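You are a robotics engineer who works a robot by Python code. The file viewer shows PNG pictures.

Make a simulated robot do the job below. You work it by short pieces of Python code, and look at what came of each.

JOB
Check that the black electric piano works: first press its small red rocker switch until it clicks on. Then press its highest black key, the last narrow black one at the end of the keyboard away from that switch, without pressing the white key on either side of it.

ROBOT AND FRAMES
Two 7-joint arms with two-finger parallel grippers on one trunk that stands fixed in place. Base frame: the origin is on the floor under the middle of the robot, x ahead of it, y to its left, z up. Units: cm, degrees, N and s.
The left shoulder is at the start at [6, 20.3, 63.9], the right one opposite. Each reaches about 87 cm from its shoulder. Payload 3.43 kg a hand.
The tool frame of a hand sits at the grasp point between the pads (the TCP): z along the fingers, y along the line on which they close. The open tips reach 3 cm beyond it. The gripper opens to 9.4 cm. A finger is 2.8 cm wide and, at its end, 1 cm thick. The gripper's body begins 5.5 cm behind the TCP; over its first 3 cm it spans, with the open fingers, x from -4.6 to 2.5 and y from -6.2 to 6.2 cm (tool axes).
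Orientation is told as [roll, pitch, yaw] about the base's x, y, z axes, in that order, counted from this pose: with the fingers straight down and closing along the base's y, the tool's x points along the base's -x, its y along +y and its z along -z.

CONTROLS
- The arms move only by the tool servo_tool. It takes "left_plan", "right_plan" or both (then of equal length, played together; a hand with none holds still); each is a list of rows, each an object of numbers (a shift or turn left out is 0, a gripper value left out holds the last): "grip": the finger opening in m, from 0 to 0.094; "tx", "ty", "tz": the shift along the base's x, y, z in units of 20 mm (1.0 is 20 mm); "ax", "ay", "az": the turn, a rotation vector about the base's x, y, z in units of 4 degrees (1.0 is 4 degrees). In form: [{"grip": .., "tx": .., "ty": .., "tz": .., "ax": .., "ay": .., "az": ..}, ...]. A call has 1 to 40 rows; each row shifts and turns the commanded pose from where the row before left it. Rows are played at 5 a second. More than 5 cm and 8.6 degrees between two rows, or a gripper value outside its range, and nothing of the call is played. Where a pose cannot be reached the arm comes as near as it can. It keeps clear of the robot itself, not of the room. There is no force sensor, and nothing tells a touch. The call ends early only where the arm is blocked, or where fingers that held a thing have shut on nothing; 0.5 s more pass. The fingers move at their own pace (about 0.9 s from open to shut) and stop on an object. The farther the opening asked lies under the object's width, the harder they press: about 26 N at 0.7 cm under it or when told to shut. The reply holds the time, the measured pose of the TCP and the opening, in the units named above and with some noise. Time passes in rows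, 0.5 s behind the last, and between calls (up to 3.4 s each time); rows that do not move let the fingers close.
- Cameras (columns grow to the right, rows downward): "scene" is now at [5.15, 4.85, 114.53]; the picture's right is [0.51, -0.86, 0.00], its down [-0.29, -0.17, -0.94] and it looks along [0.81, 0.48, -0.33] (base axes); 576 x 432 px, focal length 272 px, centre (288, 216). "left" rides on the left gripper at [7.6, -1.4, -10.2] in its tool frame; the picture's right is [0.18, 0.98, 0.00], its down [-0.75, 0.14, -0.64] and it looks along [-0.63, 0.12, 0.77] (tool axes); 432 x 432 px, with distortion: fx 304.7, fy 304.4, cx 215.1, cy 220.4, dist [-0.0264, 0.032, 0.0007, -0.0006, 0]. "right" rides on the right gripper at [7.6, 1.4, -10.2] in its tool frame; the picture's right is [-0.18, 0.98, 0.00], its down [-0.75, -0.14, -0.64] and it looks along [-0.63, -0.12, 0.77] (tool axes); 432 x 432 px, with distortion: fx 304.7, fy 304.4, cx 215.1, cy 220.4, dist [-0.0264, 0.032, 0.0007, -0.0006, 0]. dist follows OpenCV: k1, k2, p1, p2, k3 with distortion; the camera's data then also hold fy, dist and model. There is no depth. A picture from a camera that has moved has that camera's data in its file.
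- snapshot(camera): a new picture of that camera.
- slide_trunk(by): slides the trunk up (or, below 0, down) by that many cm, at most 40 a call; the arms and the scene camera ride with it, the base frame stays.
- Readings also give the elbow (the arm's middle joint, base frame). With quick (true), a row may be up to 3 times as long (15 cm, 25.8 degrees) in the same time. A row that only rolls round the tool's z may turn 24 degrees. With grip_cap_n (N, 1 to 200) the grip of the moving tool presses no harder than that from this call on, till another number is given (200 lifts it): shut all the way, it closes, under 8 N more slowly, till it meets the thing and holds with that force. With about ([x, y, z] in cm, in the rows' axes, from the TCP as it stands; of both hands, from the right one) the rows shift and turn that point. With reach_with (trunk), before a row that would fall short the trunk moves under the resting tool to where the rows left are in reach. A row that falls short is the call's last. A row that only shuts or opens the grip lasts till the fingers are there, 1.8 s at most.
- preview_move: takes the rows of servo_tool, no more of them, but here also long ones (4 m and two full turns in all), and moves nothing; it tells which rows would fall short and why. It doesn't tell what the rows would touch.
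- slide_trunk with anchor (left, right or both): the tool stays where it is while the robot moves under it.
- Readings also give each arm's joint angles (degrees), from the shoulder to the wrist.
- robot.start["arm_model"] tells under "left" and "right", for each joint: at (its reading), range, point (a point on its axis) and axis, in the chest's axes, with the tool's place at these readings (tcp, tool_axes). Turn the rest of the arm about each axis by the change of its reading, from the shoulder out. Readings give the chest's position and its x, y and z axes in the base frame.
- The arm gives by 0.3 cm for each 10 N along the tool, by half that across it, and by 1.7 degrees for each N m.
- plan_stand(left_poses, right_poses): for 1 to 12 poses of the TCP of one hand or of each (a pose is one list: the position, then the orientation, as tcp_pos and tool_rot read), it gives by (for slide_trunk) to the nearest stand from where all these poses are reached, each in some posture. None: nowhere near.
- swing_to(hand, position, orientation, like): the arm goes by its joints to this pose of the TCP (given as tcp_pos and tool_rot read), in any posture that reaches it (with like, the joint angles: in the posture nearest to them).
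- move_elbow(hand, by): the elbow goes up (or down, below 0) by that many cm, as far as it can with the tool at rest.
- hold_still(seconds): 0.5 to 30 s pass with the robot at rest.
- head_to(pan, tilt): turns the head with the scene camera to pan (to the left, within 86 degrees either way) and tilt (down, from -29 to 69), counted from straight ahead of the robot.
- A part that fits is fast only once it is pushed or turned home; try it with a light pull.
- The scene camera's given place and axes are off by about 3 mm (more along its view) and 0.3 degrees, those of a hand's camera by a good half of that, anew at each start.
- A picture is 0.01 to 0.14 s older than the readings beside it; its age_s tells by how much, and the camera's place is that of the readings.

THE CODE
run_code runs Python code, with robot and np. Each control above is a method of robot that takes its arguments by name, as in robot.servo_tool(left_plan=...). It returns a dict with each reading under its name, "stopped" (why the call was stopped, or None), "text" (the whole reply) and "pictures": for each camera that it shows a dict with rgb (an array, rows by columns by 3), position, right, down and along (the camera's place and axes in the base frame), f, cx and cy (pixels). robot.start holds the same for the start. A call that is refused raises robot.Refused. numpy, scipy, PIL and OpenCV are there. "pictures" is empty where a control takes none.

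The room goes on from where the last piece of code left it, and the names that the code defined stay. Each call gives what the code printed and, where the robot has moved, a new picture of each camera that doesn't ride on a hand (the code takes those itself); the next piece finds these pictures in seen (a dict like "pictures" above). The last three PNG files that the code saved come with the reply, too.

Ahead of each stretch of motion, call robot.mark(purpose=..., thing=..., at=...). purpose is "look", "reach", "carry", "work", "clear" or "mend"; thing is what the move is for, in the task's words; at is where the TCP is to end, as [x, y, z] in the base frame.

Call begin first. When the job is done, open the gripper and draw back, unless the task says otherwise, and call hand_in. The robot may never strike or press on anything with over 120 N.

Request:
begin()

```text
The code runs in /workdir/runs/start0.
time: 0.0
left_tcp_pos: [15.15, 47.47, 93.13]
left_tool_rot: [-0.2, 0.0, 0.0]
left_width: 9.43
left_joint angles: [72.6, -23.6, 10.7, 72.7, -5.4, 112.6, -65.0]
left_elbow: [3.45, 22.09, 98.31]
right_tcp_pos: [30.78, 5.74, 93.31]
right_tool_rot: [0.0, -0.1, 0.0]
right_width: 9.39
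right_joint angles: [-63.9, 24.4, -8.0, 57.1, -8.5, 115.2, 53.7]
right_elbow: [14.07, -16.07, 97.45]
trunk travel left (down, up): [-19.4, 5.6]
chest position: [0.11, 0.06, 63.78]
chest axes: [[1.0, 0.0, -0.001], [0.0, 1.0, -0.0011], [0.001, 0.0011, 1.0]]
head pan, tilt: [30.5, 19.3]
at 0 s; pictures: scene
```

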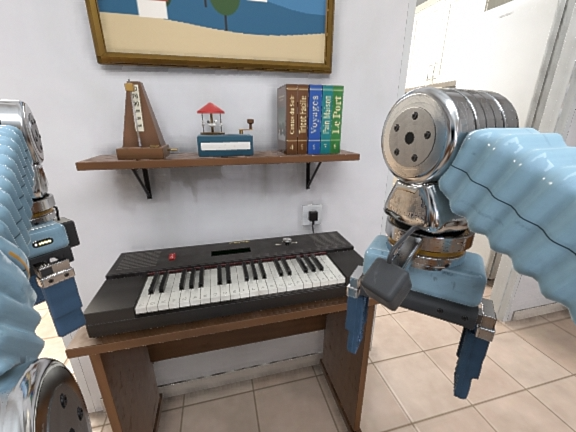

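```python
import numpy as np, cv2
from PIL import Image
print({k:v for k,v in robot.start.items() if k not in('pictures','text')})
P={}
for c in ['scene','left','right']:
    r=robot.snapshot(camera=c)
    p=r['pictures'][c]; P[c]=p
    print(c,{k:v for k,v in p.items() if k!='rgb'})
Image.fromarray(P['scene']['rgb']).crop((60,200,400,370)).resize((1360,680),Image.LANCZOS).save('a.png')
Image.fromarray(P['left']['rgb']).resize((864,864),Image.LANCZOS).save('b.png')
Image.fromarray(P['right']['rgb']).resize((864,864),Image.LANCZOS).save('c.png')
```

```text
{'stopped': None, 'time': 0.0, 'left_tcp_pos': [15.15, 47.47, 93.13], 'left_tool_rot': [-0.2, 0.0, 0.0], 'left_width': 9.43, 'left_joint angles': [72.6, -23.6, 10.7, 72.7, -5.4, 112.6, -65.0], 'left_elbow': [3.45, 22.09, 98.31], 'right_tcp_pos': [30.78, 5.74, 93.31], 'right_tool_rot': [0.0, -0.1, 0.0], 'right_width': 9.39, 'right_joint angles': [-63.9, 24.4, -8.0, 57.1, -8.5, 115.2, 53.7], 'right_elbow': [14.07, -16.07, 97.45], 'trunk travel left (down, up)': [-19.4, 5.6], 'chest position': [0.11, 0.06, 63.78], 'chest axes': [[1.0, 0.0, -0.001], [0.0, 1.0, -0.0011], [0.001, 0.0011, 1.0]], 'head pan, tilt': [30.5, 19.3], 'arm_model': {'left': {'at': [72.65, -23.56, 10.73, 72.71, -5.37, 112.58, -64.98], 'range': [[-129.0, 129.0], [-84.0, 118.0], [-147.0, 147.0], [2.0, 147.0], [-164.0, 164.0], [-115.0, 115.0], [-172.0, 172.0]], 'point': [[5.95, 14.68, -15.08], [5.93, 20.21, 0.14], [4.69, 19.74, 10.35], [3.43, 21.91, 34.52], [6.49, 29.26, 41.78], [14.89, 47.27, 50.08], [14.9, 47.28, 43.08]], 'axis': [[-0.001, 0.3418, 0.9398], [-0.9544, 0.2803, -0.103], [0.1203, 0.0452, -0.9917], [-0.8868, 0.4539, -0.0869], [-0.3903, -0.8362, -0.3852], [-0.9061, 0.4231, -0.0004], [-0.001, -0.0011, 1.0]], 'slides': [False, False, False, False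, False, False, False], 'tcp': [14.91, 47.3, 29.57], 'tool_axes': [[-1.0, 0.0001, -0.001], [0.0001, 1.0, 0.0011], [0.001, 0.0011, -1.0]]}, 'right': {'at': [-63.95, 24.36, -7.98, 57.15, -8.52, 115.16, 53.7], 'range': [[-129.0, 129.0], [-84.0, 118.0], [-147.0, 147.0], [2.0, 147.0], [-164.0, 164.0], [-115.0, 115.0], [-172.0, 172.0]], 'point': [[5.95, -14.79, -15.11], [5.93, -20.35, 0.09], [7.79, -20.0, 10.21], [14.02, -16.08, 33.37], [18.97, -10.27, 40.97], [30.5, 5.42, 50.19], [30.51, 5.44, 43.19]], 'axis': [[0.001, 0.344, -0.939], [-0.8986, 0.4124, 0.1501], [0.1801, 0.0347, 0.983], [-0.8343, 0.5348, 0.134], [0.5355, 0.728, 0.4281], [-0.8056, 0.5924, 0.0002], [0.0017, 0.0026, -1.0]], 'slides': [False, False, False, False, False, False, False], 'tcp': [30.54, 5.47, 29.69], 'tool_axes': [[-1.0, 0.0004, -0.0017], [0.0004, 1.0, 0.0026], [0.0017, 0.0026, -1.0]]}}}
scene {'position': array([  5.15,   4.85, 114.53]), 'right': array([ 5.071e-01, -8.619e-01,  4.000e-04]), 'down': array([-0.2857, -0.1685, -0.9434]), 'along': array([ 0.8132,  0.4782, -0.3317]), 'f': 272.4, 'cx': 288.0, 'cy': 216.0, 'age_s': 0.044}
left {'position': array([  7.57,  46.05, 103.41]), 'right': array([-0.1844,  0.9828, -0.0021]), 'down': array([0.7537, 0.1427, 0.6415]), 'along': array([ 0.6308,  0.1166, -0.7671]), 'f': 304.7, 'cx': 215.1, 'cy': 220.4, 'fy': 304.4, 'dist': array([-0.0264,  0.032 ,  0.0007, -0.0006,  0.    ]), 'model': 'radial', 'age_s': 0.02}
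right {'position': array([ 23.08,   7.14, 103.56]), 'right': array([0.1838, 0.9829, 0.    ]), 'down': array([ 0.7539, -0.141 ,  0.6417]), 'along': array([ 0.6308, -0.118 , -0.767 ]), 'f': 304.7, 'cx': 215.1, 'cy': 220.4, 'fy': 304.4, 'dist': array([-0.0264,  0.032 ,  0.0007, -0.0006,  0.    ]), 'model': 'radial', 'age_s': 0.049}
at 0 s; pictures: a.png, b.png, c.png
```

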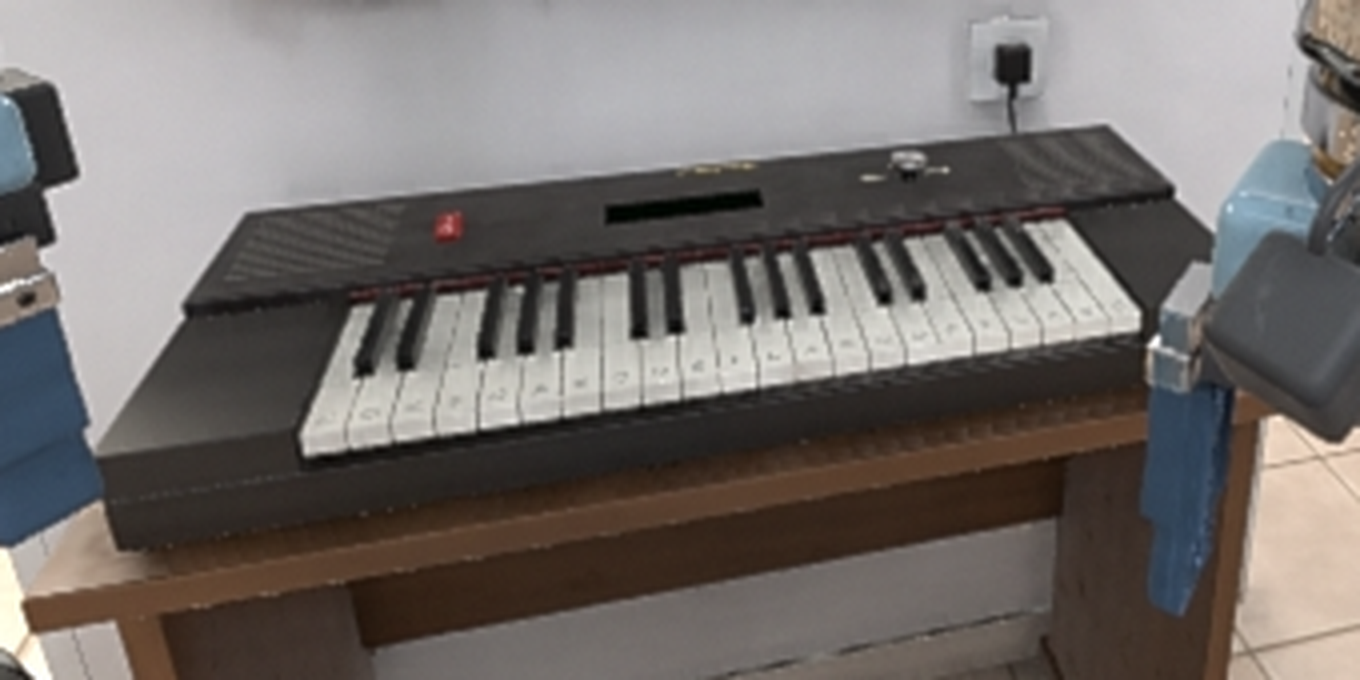

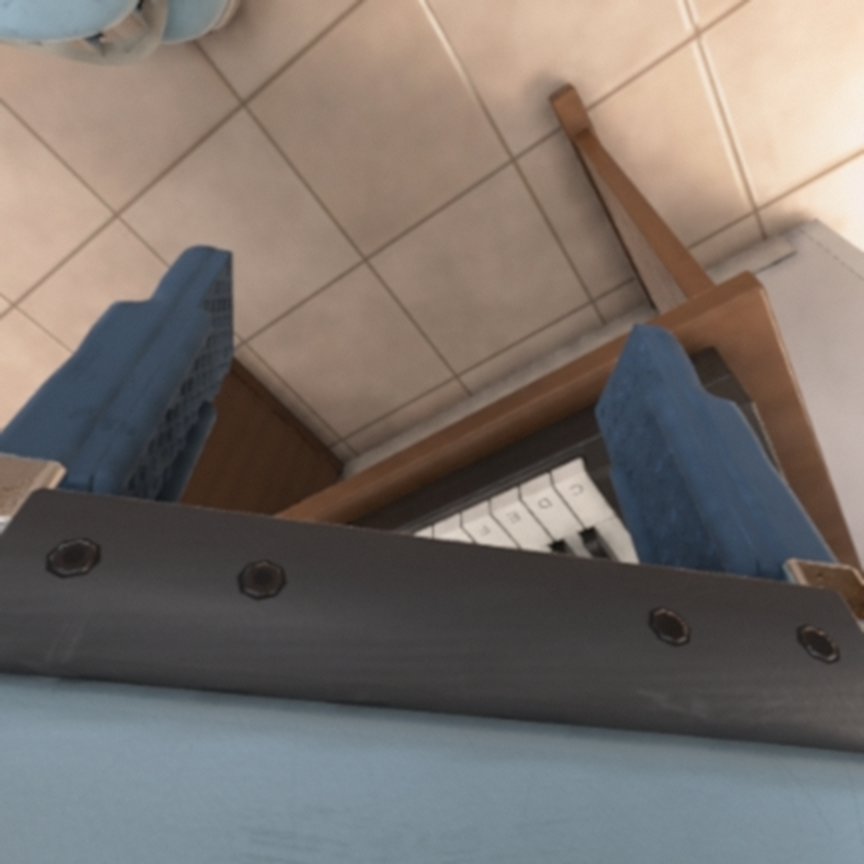

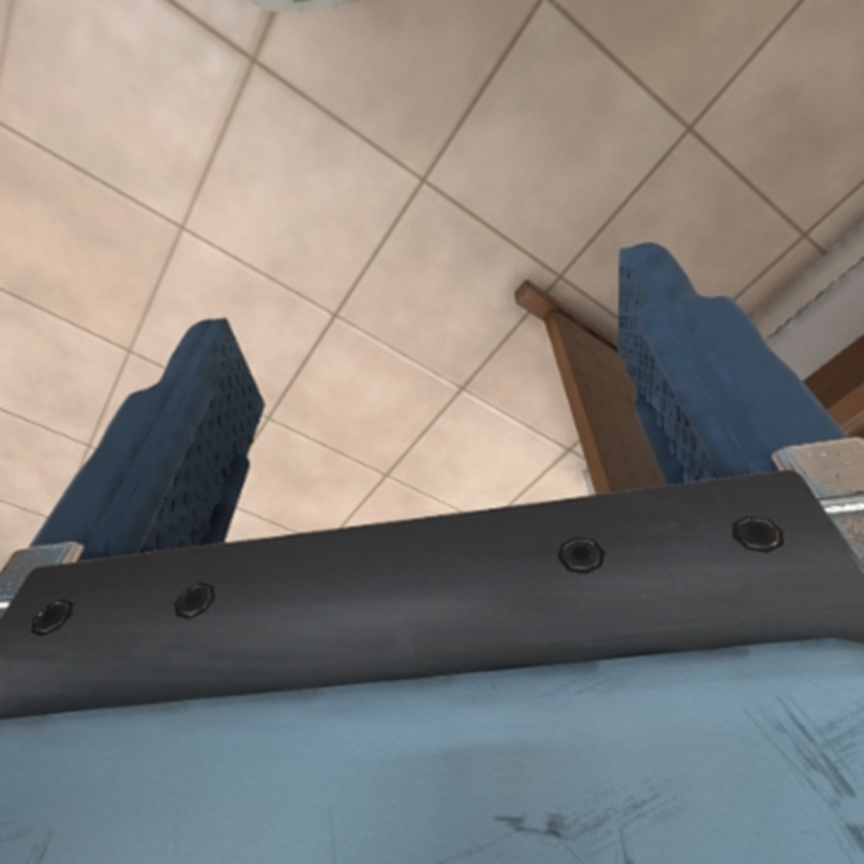

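```python
def ray(p,u,v):
    if 'dist' in p:
        K=np.array([[p['f'],0,p['cx']],[0,p['fy'],p['cy']],[0,0,1]])
        x,y=cv2.undistortPoints(np.array([[[u,v]]],float),K,np.array(p['dist']))[0,0]
    else:
        x,y=(u-p['cx'])/p['f'],(v-p['cy'])/p['f']
    d=np.array(p['along'])+x*np.array(p['right'])+y*np.array(p['down'])
    return np.array(p['position'],float),d/np.linalg.norm(d)
def onz(p,u,v,z):
    o,d=ray(p,u,v); return o+d*(z-o[2])/d[2]
def proj(p,X):
    X=np.atleast_2d(X)-p['position']
    c=np.stack([X@p['right'],X@p['down'],X@p['along']],1)
    K=np.array([[p['f'],0,p['cx']],[0,p.get('fy',p['f']),p['cy']],[0,0,1]])
    return cv2.projectPoints(c,np.zeros(3),np.zeros(3),K,np.array(p.get('dist',np.zeros(5))))[0][:,0]
def tri(*obs):
    A=np.zeros((3,3));b=np.zeros(3);R=[]
    for p,u,v in obs:
        o,d=ray(p,u,v);M=np.eye(3)-np.outer(d,d);A+=M;b+=M@o;R.append((o,M))
    X=np.linalg.solve(A,b)
    return X,[round(float(np.linalg.norm(M@(X-o))),2) for o,M in R]
def avg(c,n=6):
    ps=[robot.snapshot(camera=c)['pictures'][c] for i in range(n)]
    p=dict(ps[-1]); p['rgb']=np.mean([q['rgb'] for q in ps],0).round().astype(np.uint8)
    for k in ['position','right','down','along']: p[k]=np.mean([q[k] for q in ps],0)
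    return p
def crop(p,box,s,name,g=1.0):
    a=(255*(p['rgb']/255.)**g).astype(np.uint8)
    Image.fromarray(a).crop(box).resize(((box[2]-box[0])*s,(box[3]-box[1])*s),Image.BICUBIC).save(name)
S0=avg('scene'); L0=avg('left',3)
crop(S0,(60,230,220,370),8,'a.png',0.8)
crop(S0,(260,220,380,310),10,'b.png',0.8)
crop(L0,(190,120,410,300),5,'c.png',0.8)
print(tri((S0,135.75,307.5),(L0,291.5,231.5)))
print(tri((S0,66,349.5),(L0,382,143)))
```

```text
(array([31.74580247, 60.54543614, 74.3580532 ]), [0.22, 0.22])
(array([20.59666198, 70.14842228, 67.28636586]), [0.01, 0.01])
at 0 s; pictures: a.png, b.png, c.png
```

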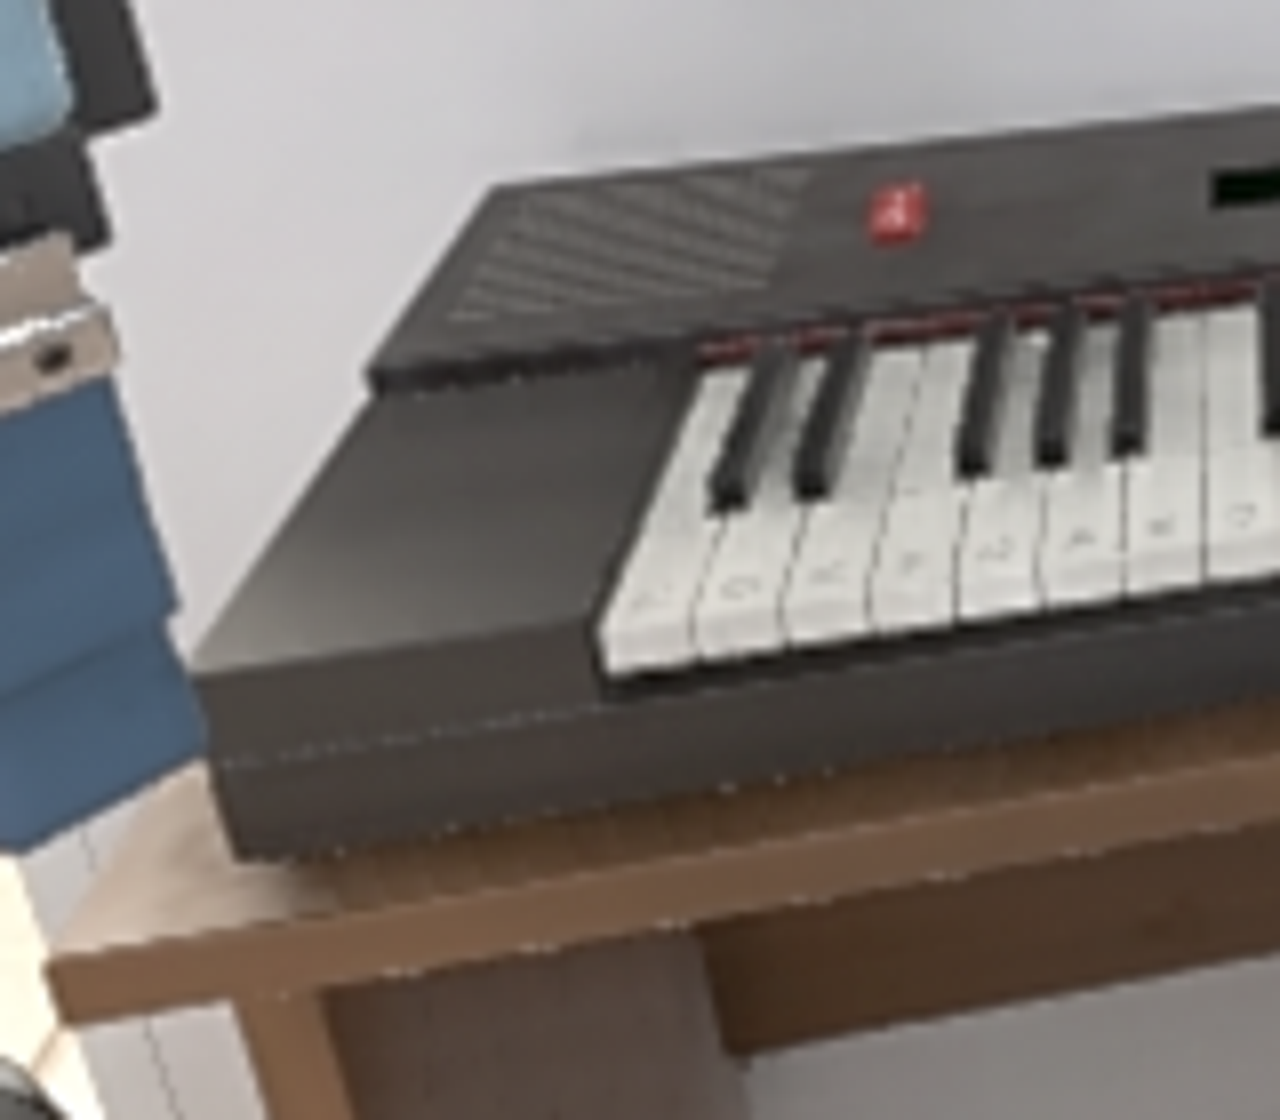

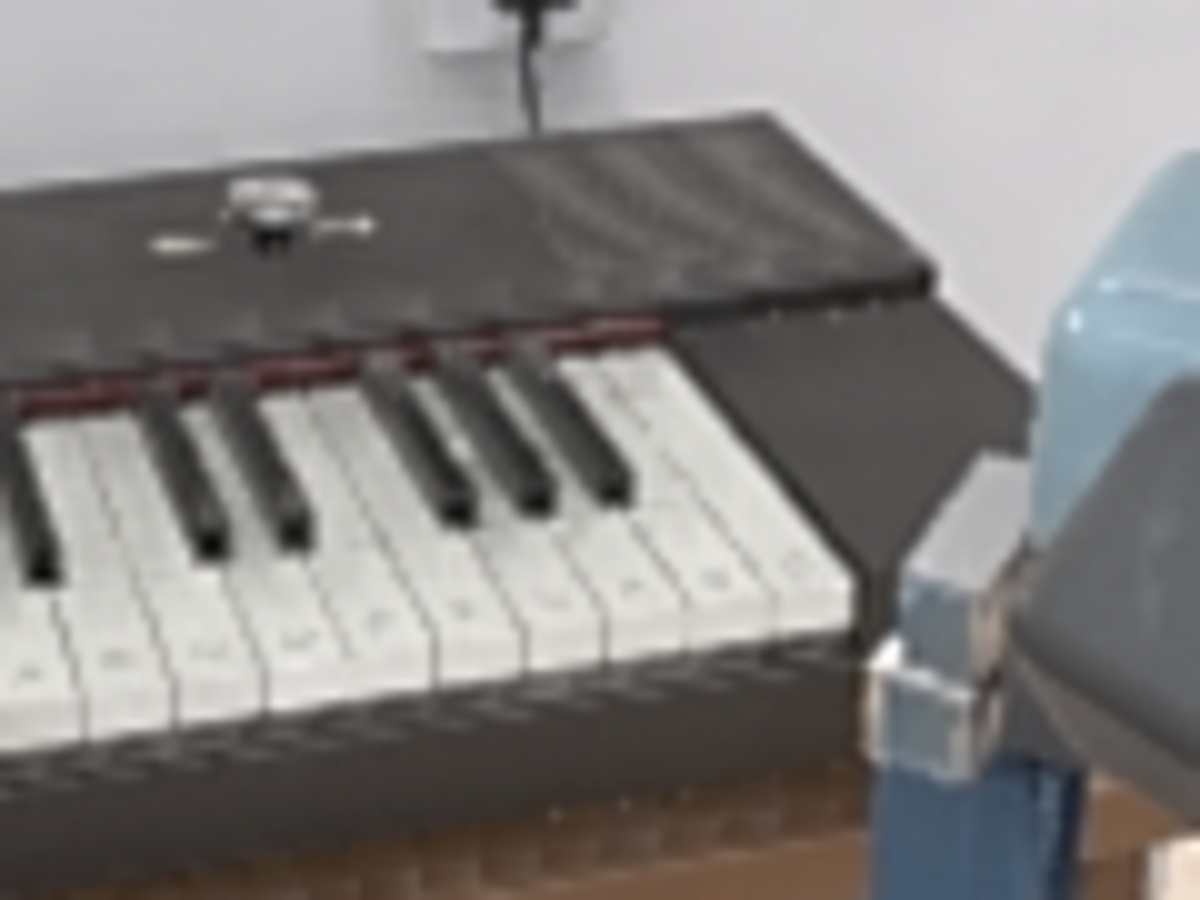

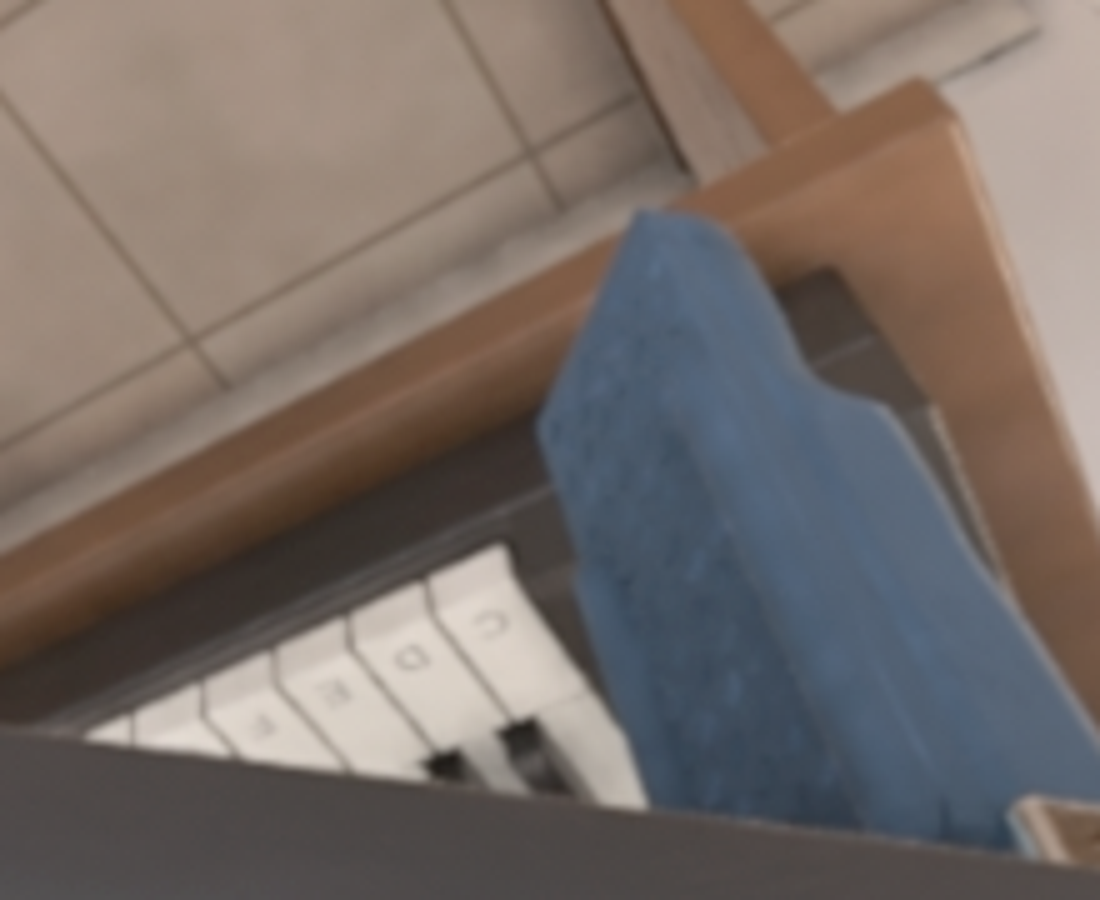

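```python
np.set_printoptions(precision=2,suppress=True)
sa=lambda x,y:(S0,60+x/8,230+y/8); sb=lambda x,y:(S0,260+x/10,220+y/10); lc=lambda x,y:(L0,190+x/5,120+y/5)
for n,a,b in [('Ctop',sa(600,630),lc(512,577)),('Cbot',sa(607,675),lc(504,544)),('CD',sa(694,622),lc(432,613)),('DE',sa(784,613),lc(354,648)),('EF',sa(871,604),lc(277,682)),('FG',sa(958,594),lc(204,716)),('D',sa(742,585),lc(412,660)),('case',sa(192,675),lc(935,405)),('casebot',sa(240,862),lc(835,268)),('table',sa(46,958),lc(958,120))]:
    print(n,*tri(a,b))
for z in [73,74,75]:
    A=onz(*sa(600,630),z);B=onz(*sb(853,585),z)
    print(z,A,B,np.linalg.norm(A-B)/22,np.degrees(np.arctan2(*(A-B)[[1,0]]))-90, 'back',onz(*sa(703,372),z),onz(*sb(665,348),z),'sw',onz(*sa(897,210),z+2),'key',onz(*sb(612,478),z+1),onz(*sb(527,345),z+1))
crop(S0,(60,60,400,240),4,'a.png')
crop(S0,(160,245,185,268),40,'b.png')
```

```text
Ctop [31.87 60.71 74.35] [0.17, 0.17]
Cbot [31.9  60.8  72.86] [0.27, 0.27]
CD [33.69 59.18 74.06] [0.22, 0.22]
DE [35.4  57.53 73.94] [0.27, 0.27]
EF [37.01 55.77 73.95] [0.33, 0.33]
FG [38.7  54.06 73.92] [0.38, 0.38]
D [35.16 59.03 74.43] [0.22, 0.22]
case [25.15 69.09 73.9 ] [0.05, 0.05]
casebot [24.95 68.75 67.83] [0.15, 0.15]
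table [20.62 70.12 67.32] [0.08, 0.08]
73 [32.56 62.39 73.  ] [69.89 24.42 73.  ] 2.420219576561315 44.507314113891084 back [42.65 72.67 73.  ] [80.38 34.47 73.  ] sw [51.73 73.63 75.  ] key [70.24 31.9  74.  ] [76.52 37.64 74.  ]
74 [31.9 61.  74. ] [68.33 23.95 74.  ] 2.361943160077777 44.507314113891084 back [41.75 71.03 74.  ] [78.57 33.76 74.  ] sw [50.55 71.89 76.  ] key [68.63 31.24 75.  ] [74.76 36.83 75.  ]
75 [31.24 59.62 75.  ] [66.77 23.48 75.  ] 2.3036667435942397 44.507314113891084 back [40.84 69.4  75.  ] [76.76 33.04 75.  ] sw [49.37 70.15 77.  ] key [67.02 30.57 76.  ] [73.   36.02 76.  ]
at 0 s; pictures: a.png, b.png
```

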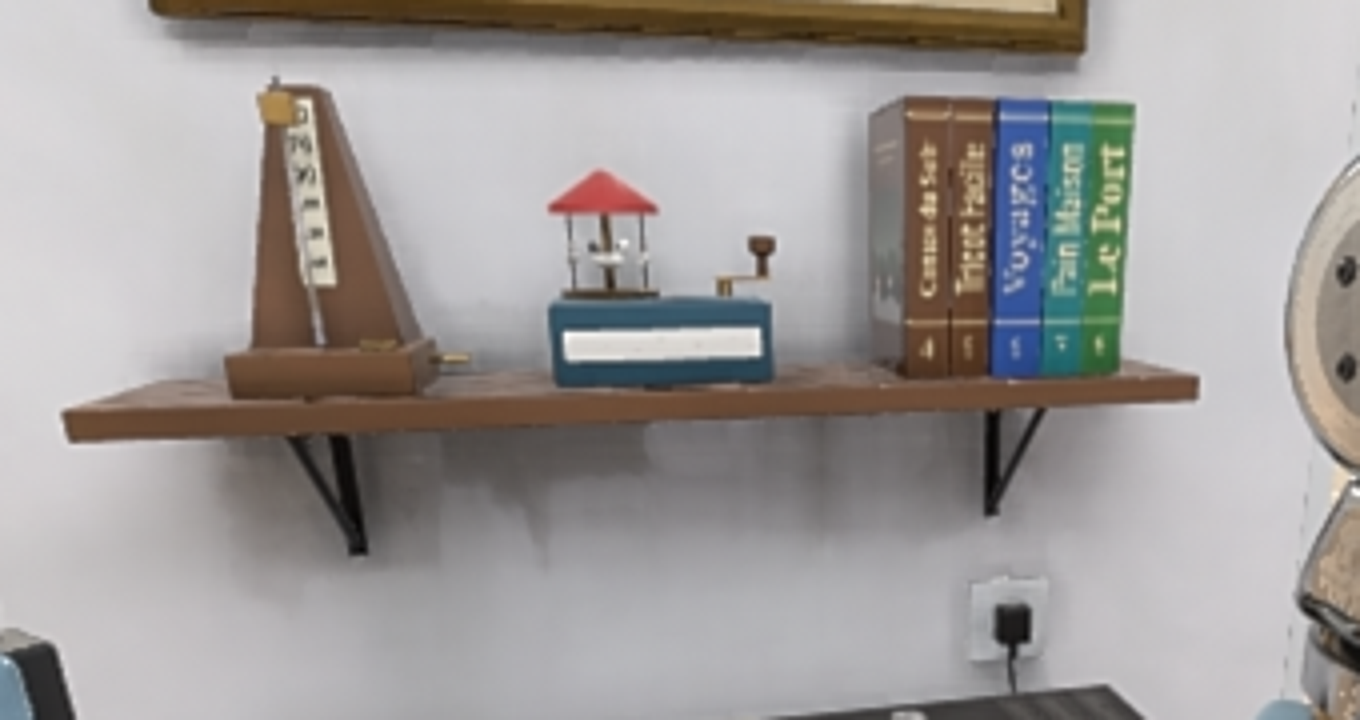

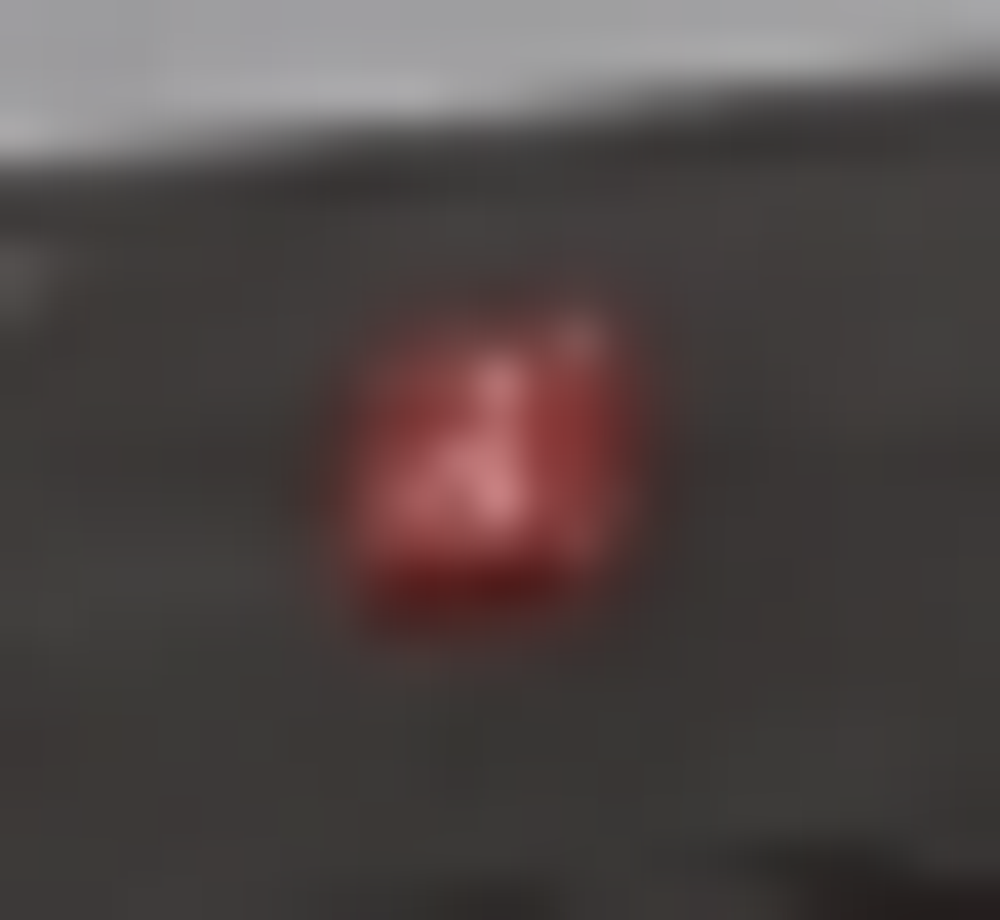

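```python
from scipy.spatial.transform import Rotation as Rot
R0=np.diag([-1.,1,-1])
def Rm(rpy): return Rot.from_euler('xyz',rpy,degrees=True).as_matrix()@R0
def rpy(R): return Rot.from_matrix(R@R0).as_euler('xyz',degrees=True)
ya=np.radians(44.5); U=np.array([np.cos(ya),np.sin(ya),0]); V=np.array([-np.sin(ya),np.cos(ya),0]); Z=np.array([0,0,1.]); F=np.stack([U,V,Z])
def onpl(p,u,v,n,c):
    o,d=ray(p,u,v); return o+d*(c-o@n)/(d@n)
print('wall floor',F@onz(*lc(565,212),0),F@onz(*lc(232,388),0))
sc=lambda x,y:(S0,60+x/4,60+y/4)
for w in [96,100,104]:
    b=onpl(*sc(160,381),U,w); print(w,F@b,F@onz(*sc(63,411),b[2]),F@onz(*sc(1199,376),b[2]),'bracket',F@onpl(*sc(358,555),U,w),F@onpl(*sc(991,516),U,w))
print('piano back',F@onz(*sa(495,187),75.7),F@onz(*sa(367,375),75.7),F@onz(*sa(192,675),74.2),F@onz(*sb(768,113),75.7),F@onz(*sb(935,268),75.7))
print('sw',F@onz(*sa(897,210),76.2),'key',F@onz(*sb(612,478),75.3))
T=np.array(robot.start['left_tcp_pos']);Rl=Rm(robot.start['left_tool_rot'])
for x,y in [(640,212),(540,430),(577,570),(650,805),(690,420)]:
    X=onpl(*lc(x,y),Rl[:,1],T@Rl[:,1]+4.7); print(Rl.T@(X-T))
crop(S0,(335,280,505,410),7,'a.png',0.7)
crop(L0,(0,100,140,260),7,'b.png',0.7)
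crop(S0,(20,250,110,350),10,'c.png',0.7)
for t in [20,25,30,35,40]:
    R=Rm([0,-t,44.5]); 
    ps=[list(np.array(q)-3*R[:,2])+[0,-t,44.5] for q in [(51,72.5,76),(51,72.5,79),(69.5,32.2,74.5),(69.5,32.2,79)]]
    r=robot.plan_stand(left_poses=ps); print(t,r if not isinstance(r,dict) else r.get('text'))
```

```text
wall floor [104.    23.24   0.  ] [103.99  -6.57   0.  ]
96 [ 96.    32.42 105.16] [ 81.14  32.3  105.16] [ 81.18 -40.44 105.16] bracket [96.   21.63 91.67] [ 96.   -29.54  91.74]
100 [100.    33.89 104.74] [ 84.47  33.76 104.74] [ 84.51 -42.25 104.74] bracket [100.    22.61  90.64] [100.   -30.86  90.72]
104 [104.    35.35 104.32] [ 87.8   35.22 104.32] [ 87.84 -44.06 104.32] bracket [104.    23.59  89.62] [104.   -32.18  89.7 ]
piano back [92.82 31.3  75.7 ] [78.99 31.16 75.7 ] [65.86 31.42 74.2 ] [ 93.26 -40.35  75.7 ] [ 79.77 -40.3   75.7 ]
sw [86.03 15.76 76.2 ] key [ 70.36 -25.63  75.3 ]
[1.45 4.7  2.58]
[-1.23  4.7   2.61]
[-1.41  4.7   0.6 ]
[-1.49  4.7  -2.21]
[0.85 4.7  0.06]
20 by: None
25 by: None
30 by: None
35 by: None
40 by: None
at 0 s; pictures: scene, a.png, b.png, c.png
```

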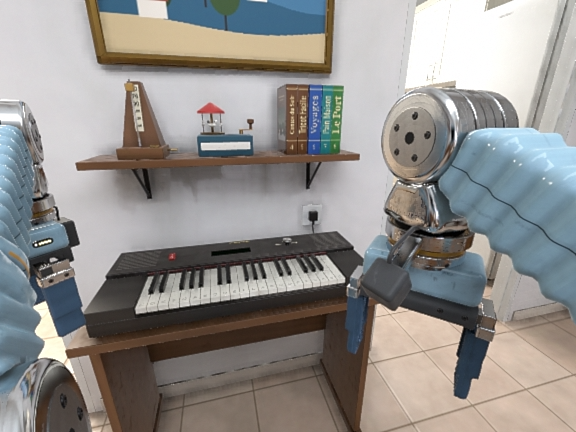

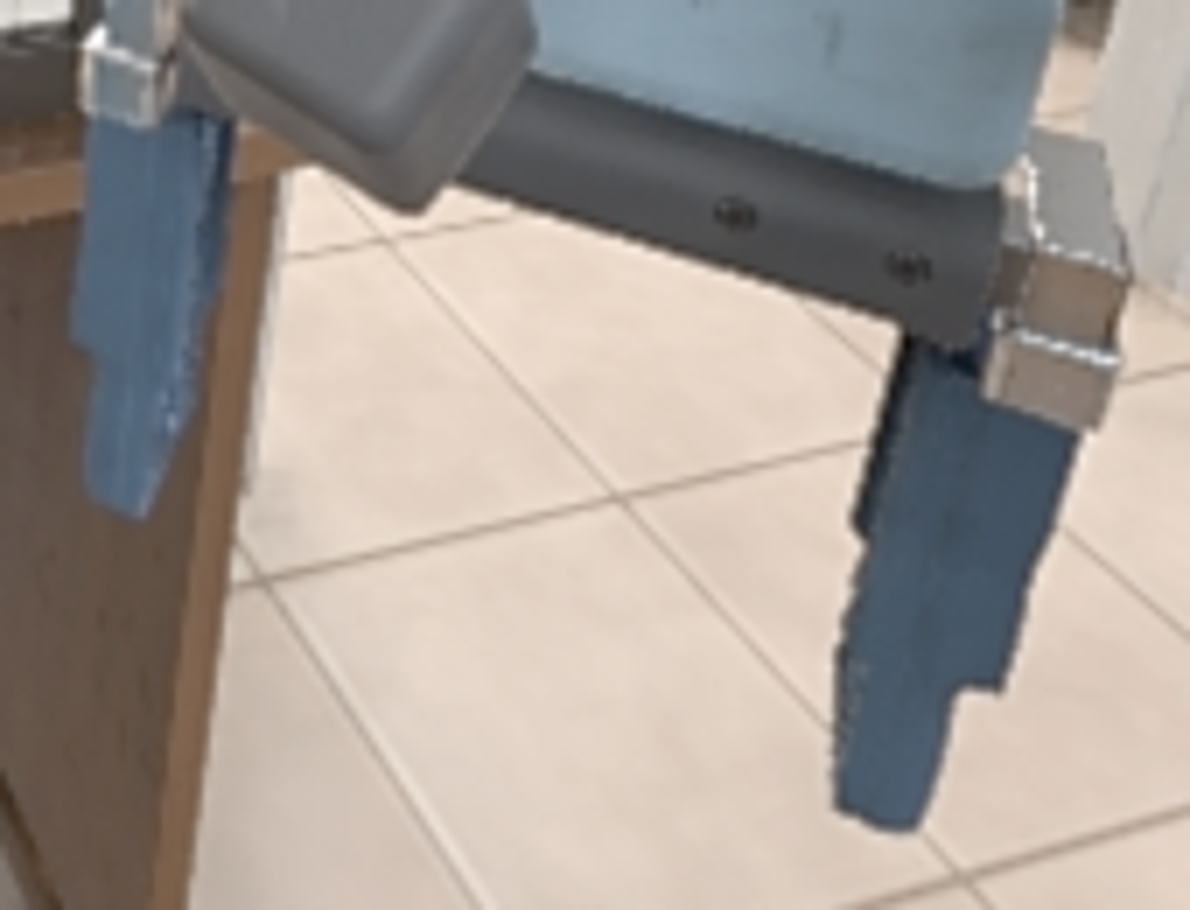

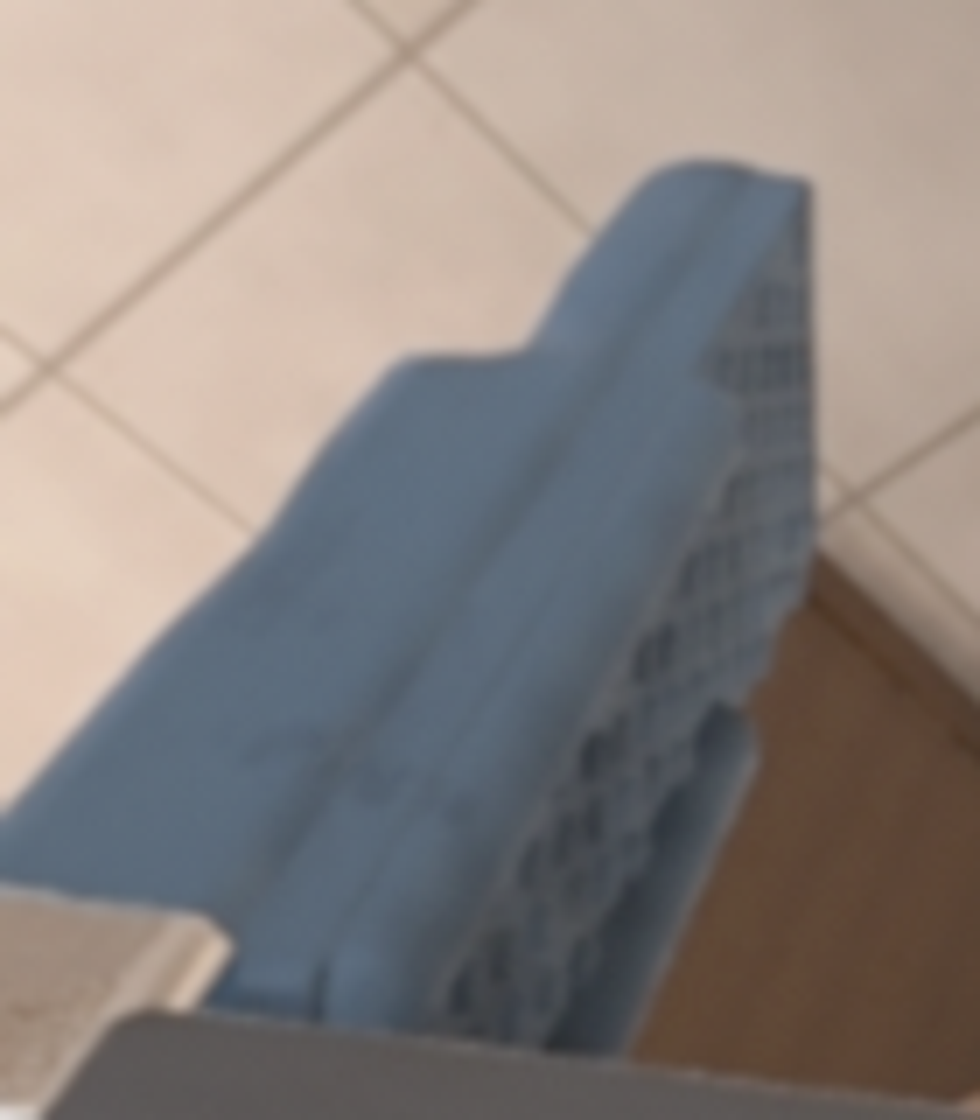

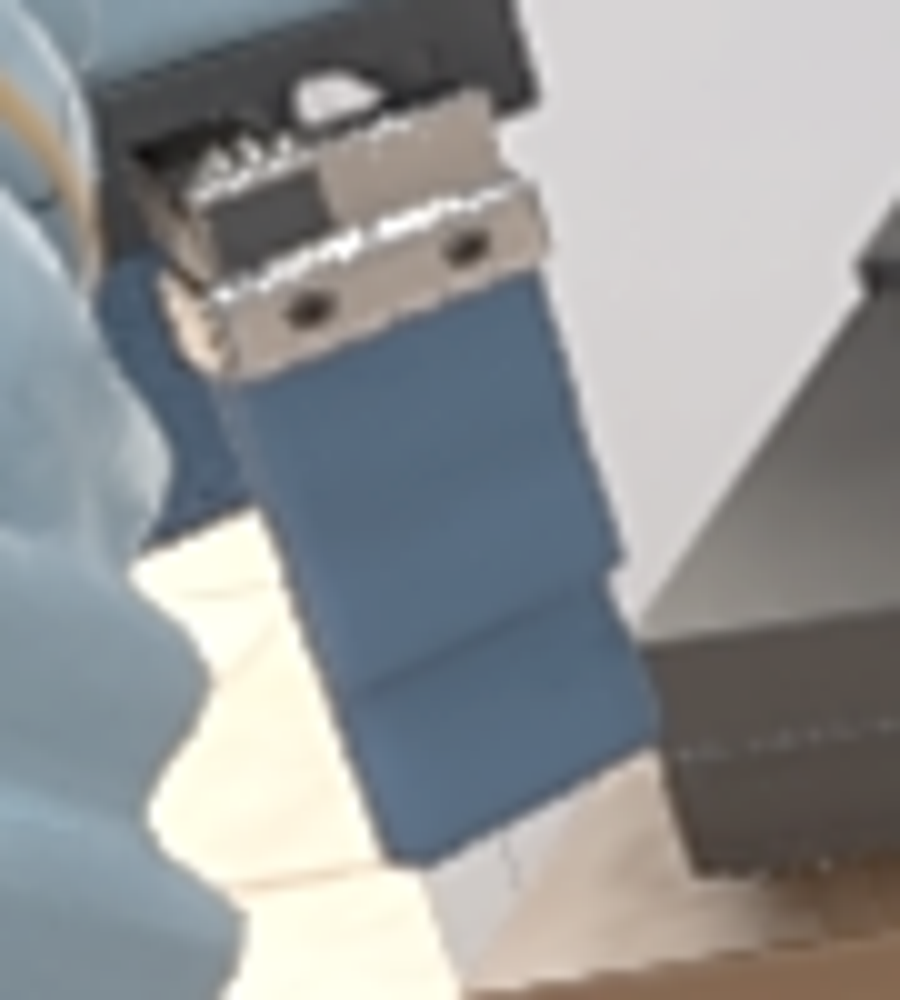

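```python
def tcp_for(edge,R,off=(1.4,0,2.9)): return np.array(edge)-R@np.array(off)
for nm,q in [('sw',(50.8,72.2,76.5)),('key',(69.3,32.0,75))]:
  for t in [0,15,25,35,45,55,65]:
    R=Rm([0,-t,44.5]); p=[float(x) for x in tcp_for(q,R)]+[0,-t,44.5]
    w=np.array(p[:3])-20.5*R[:,2]
    print(nm,t,robot.plan_stand(left_poses=[p])['text'],robot.plan_stand(right_poses=[p])['text'],np.linalg.norm(w-[6,20.3,63.9]).round(1),np.linalg.norm(w-[6,20.3,69.5]).round(1))
```

```text
sw 0 by: None by: None 78.7 76.3
sw 15 by: None by: None 73.1 70.6
sw 25 by: None by: None 69.1 66.5
sw 35 by: None by: None 65.1 62.5
sw 45 by: 0.0 by: None 61.0 58.5
sw 55 by: 0.0 by: None 57.2 54.7
sw 65 by: 0.0 by: None 53.6 51.4
key 0 by: None by: None 74.1 71.6
key 15 by: None by: None 69.5 66.9
key 25 by: None by: None 66.2 63.6
key 35 by: 0.0 by: None 62.9 60.3
key 45 by: 0.0 by: None 59.5 57.1
key 55 by: 0.0 by: None 56.4 54.1
key 65 by: 0.0 by: None 53.5 51.4
at 0 s; pictures: scene
```

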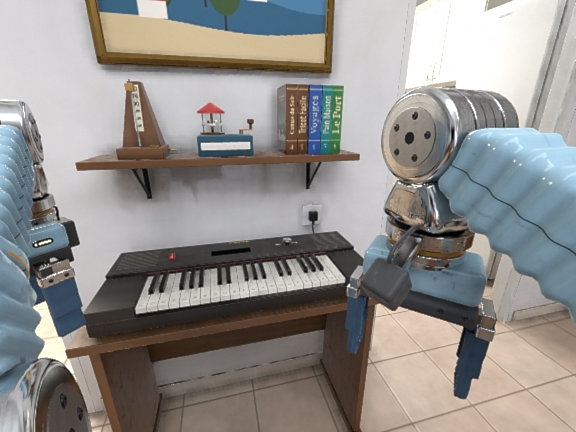

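```python
from scipy.spatial.transform import Slerp
from math import comb
def B(u,v,z): return F.T@np.array([u,v,z],float)
def rows(p0,Ra,p1,Rb,n,via=(),grip=None,ease=True):
    C=[np.array(p0,float)]+[np.array(x,float) for x in via]+[np.array(p1,float)];m=len(C)-1
    tt=np.linspace(0,1,400); cur=sum(comb(m,i)*((1-tt)**(m-i)*tt**i)[:,None]*C[i] for i in range(m+1))
    L=np.r_[0,np.cumsum(np.linalg.norm(np.diff(cur,axis=0),axis=1))]; L=L/L[-1] if L[-1]>0 else tt
    t=np.linspace(0,1,n+1); s=(3*t**2-2*t**3) if ease else t
    ps=np.stack([np.interp(s,L,cur[:,k]) for k in range(3)],1)
    rv=Rot.from_matrix(Rb@Ra.T).as_rotvec(degrees=True); out=[]
    for i in range(n):
        d=(ps[i+1]-ps[i])/2; a=rv*(s[i+1]-s[i])/4
        r=dict(tx=float(d[0]),ty=float(d[1]),tz=float(d[2]),ax=float(a[0]),ay=float(a[1]),az=float(a[2]))
        if grip is not None: r['grip']=grip
        out.append(r)
    return out
Rs=Rm([0,-45,44.5]); Rk=Rm([0,-40,44.5])
p0=np.array(robot.start['left_tcp_pos']); Ra=Rm(robot.start['left_tool_rot'])
p1=tcp_for(B(80.5,15.8,84),Rs); p2=tcp_for(B(87,15.8,75.8),Rs); p3=tcp_for(B(68,-25.6,82),Rk); p4=tcp_for(B(71.5,-25.6,74.5),Rk)
r1=rows(p0,Ra,p1,Rs,14,grip=0.0)
pl=r1+rows(p1,Rs,p2,Rs,4)+rows(p2,Rs,p3,Rk,16,via=[p2+8*Z,p3+3*Z])+rows(p3,Rk,p4,Rk,4)
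r=robot.preview_move(left_plan=pl); print({k:v for k,v in r.items() if k!='pictures'})
```

```text
{'stopped': None, 'text': 'every row is in reach', 'every row is in reach': ''}
at 0 s; pictures: scene
```

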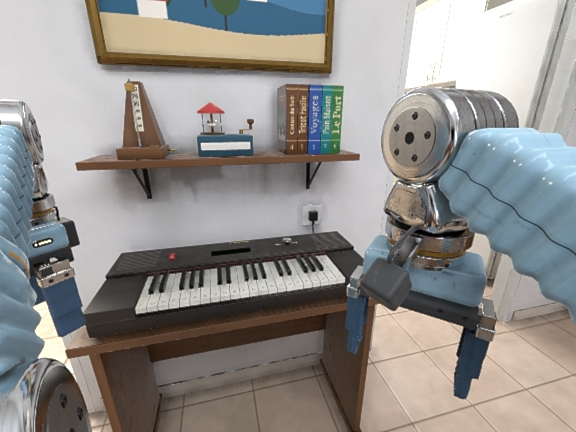

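```python
def show(r): print({k:r[k] for k in r if k.startswith('left') or k in('stopped','time','chest position','right_tcp_pos')})
robot.mark(purpose='reach',thing='small red rocker switch',at=[float(x) for x in p1])
r=robot.servo_tool(left_plan=r1); show(r); print(p1)
cp,cR=p1.copy(),Rs.copy()
L1=avg('left',4); S1=avg('scene',4)
crop(L1,(0,0,432,432),2,'a.png',0.8)
print(proj(L1,B(86,15.8,76.2)))
```

```text
{'stopped': None, 'time': 4.1, 'left_tcp_pos': [45.54, 66.99, 87.3], 'left_tool_rot': [0.1, -45.1, 44.5], 'left_width': 0.01, 'left_joint angles': [63.1, 7.5, 32.9, 62.8, -28.5, 54.8, 9.6], 'left_elbow': [11.01, 37.23, 93.63], 'right_tcp_pos': [30.76, 5.72, 93.33], "left joints allow a turn about the tool's z of": [190.0, -160.0], 'chest position': [0.14, 0.1, 63.78]}
[45.59 66.95 87.04]
[[223.88  57.35]]
at 4 s; pictures: scene, a.png
```

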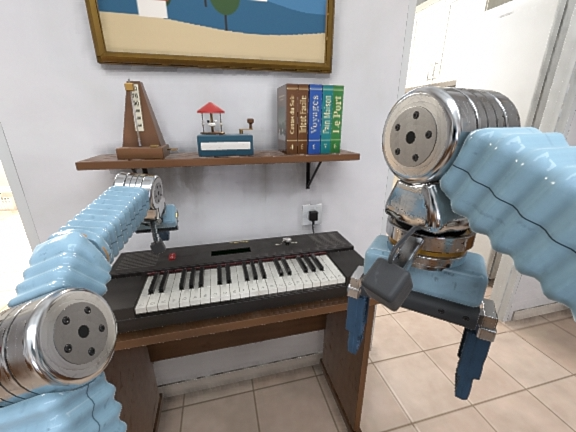

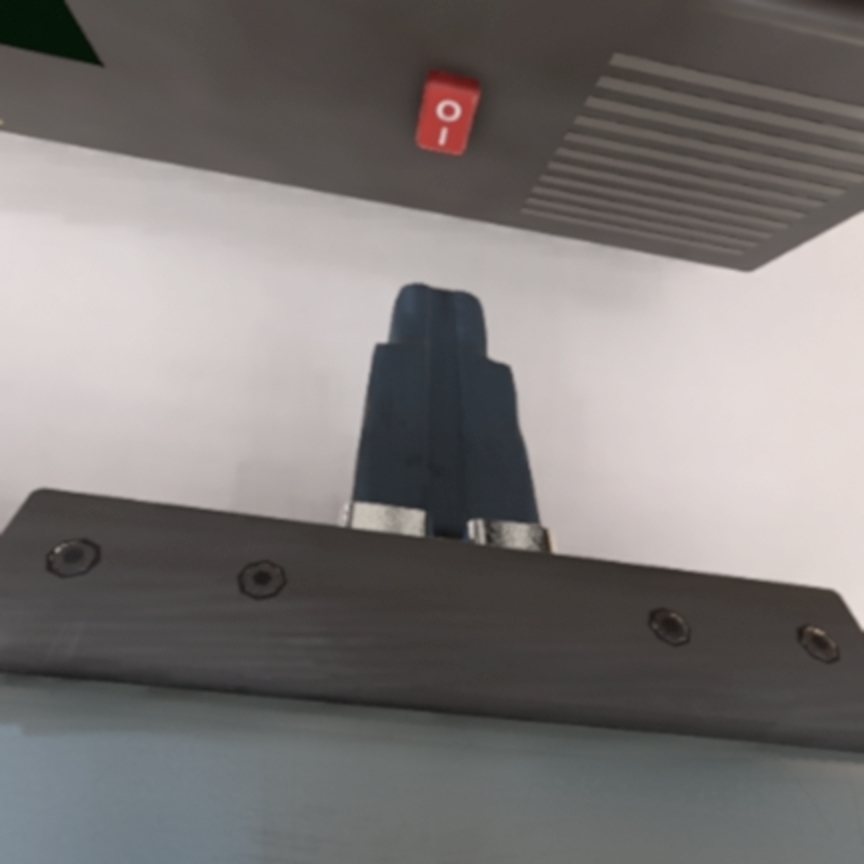

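```python
crop(L1,(195,25,255,85),16,'a.png',0.7)
crop(L1,(180,130,270,200),12,'b.png',0.7)
crop(S1,(130,205,260,280),10,'c.png',0.7)
l1=lambda x,y:(L1,x/2,y/2)
for n,a,b in [('backcorner',sa(495,187),l1(750,272)),('display',sa(1213,172),l1(104,66)),('spk',sa(815,168),l1(520,211)),('spk2',sa(768,286),l1(614,53))]:
    X,e=tri(a,b); print(n,F@X,e)
a=F@onz(*l1(0,132),75.7);b=F@onz(*l1(750,272),75.7);print(a,b)
print(F@L1['position'],F@S0['position'])
```

```text
backcorner [91.26 30.73 76.74] [0.31, 0.31]
display [87.14  4.36 76.04] [0.18, 0.18]
spk [99.8  21.66 71.89] [0.12, 0.12]
spk2 [82.7  19.93 75.43] [0.21, 0.21]
[94.24 -2.72 75.7 ] [94.08 32.57 75.7 ]
[66.81 14.31 89.11] [  7.07  -0.15 114.53]
at 4 s; pictures: a.png, b.png, c.png
```

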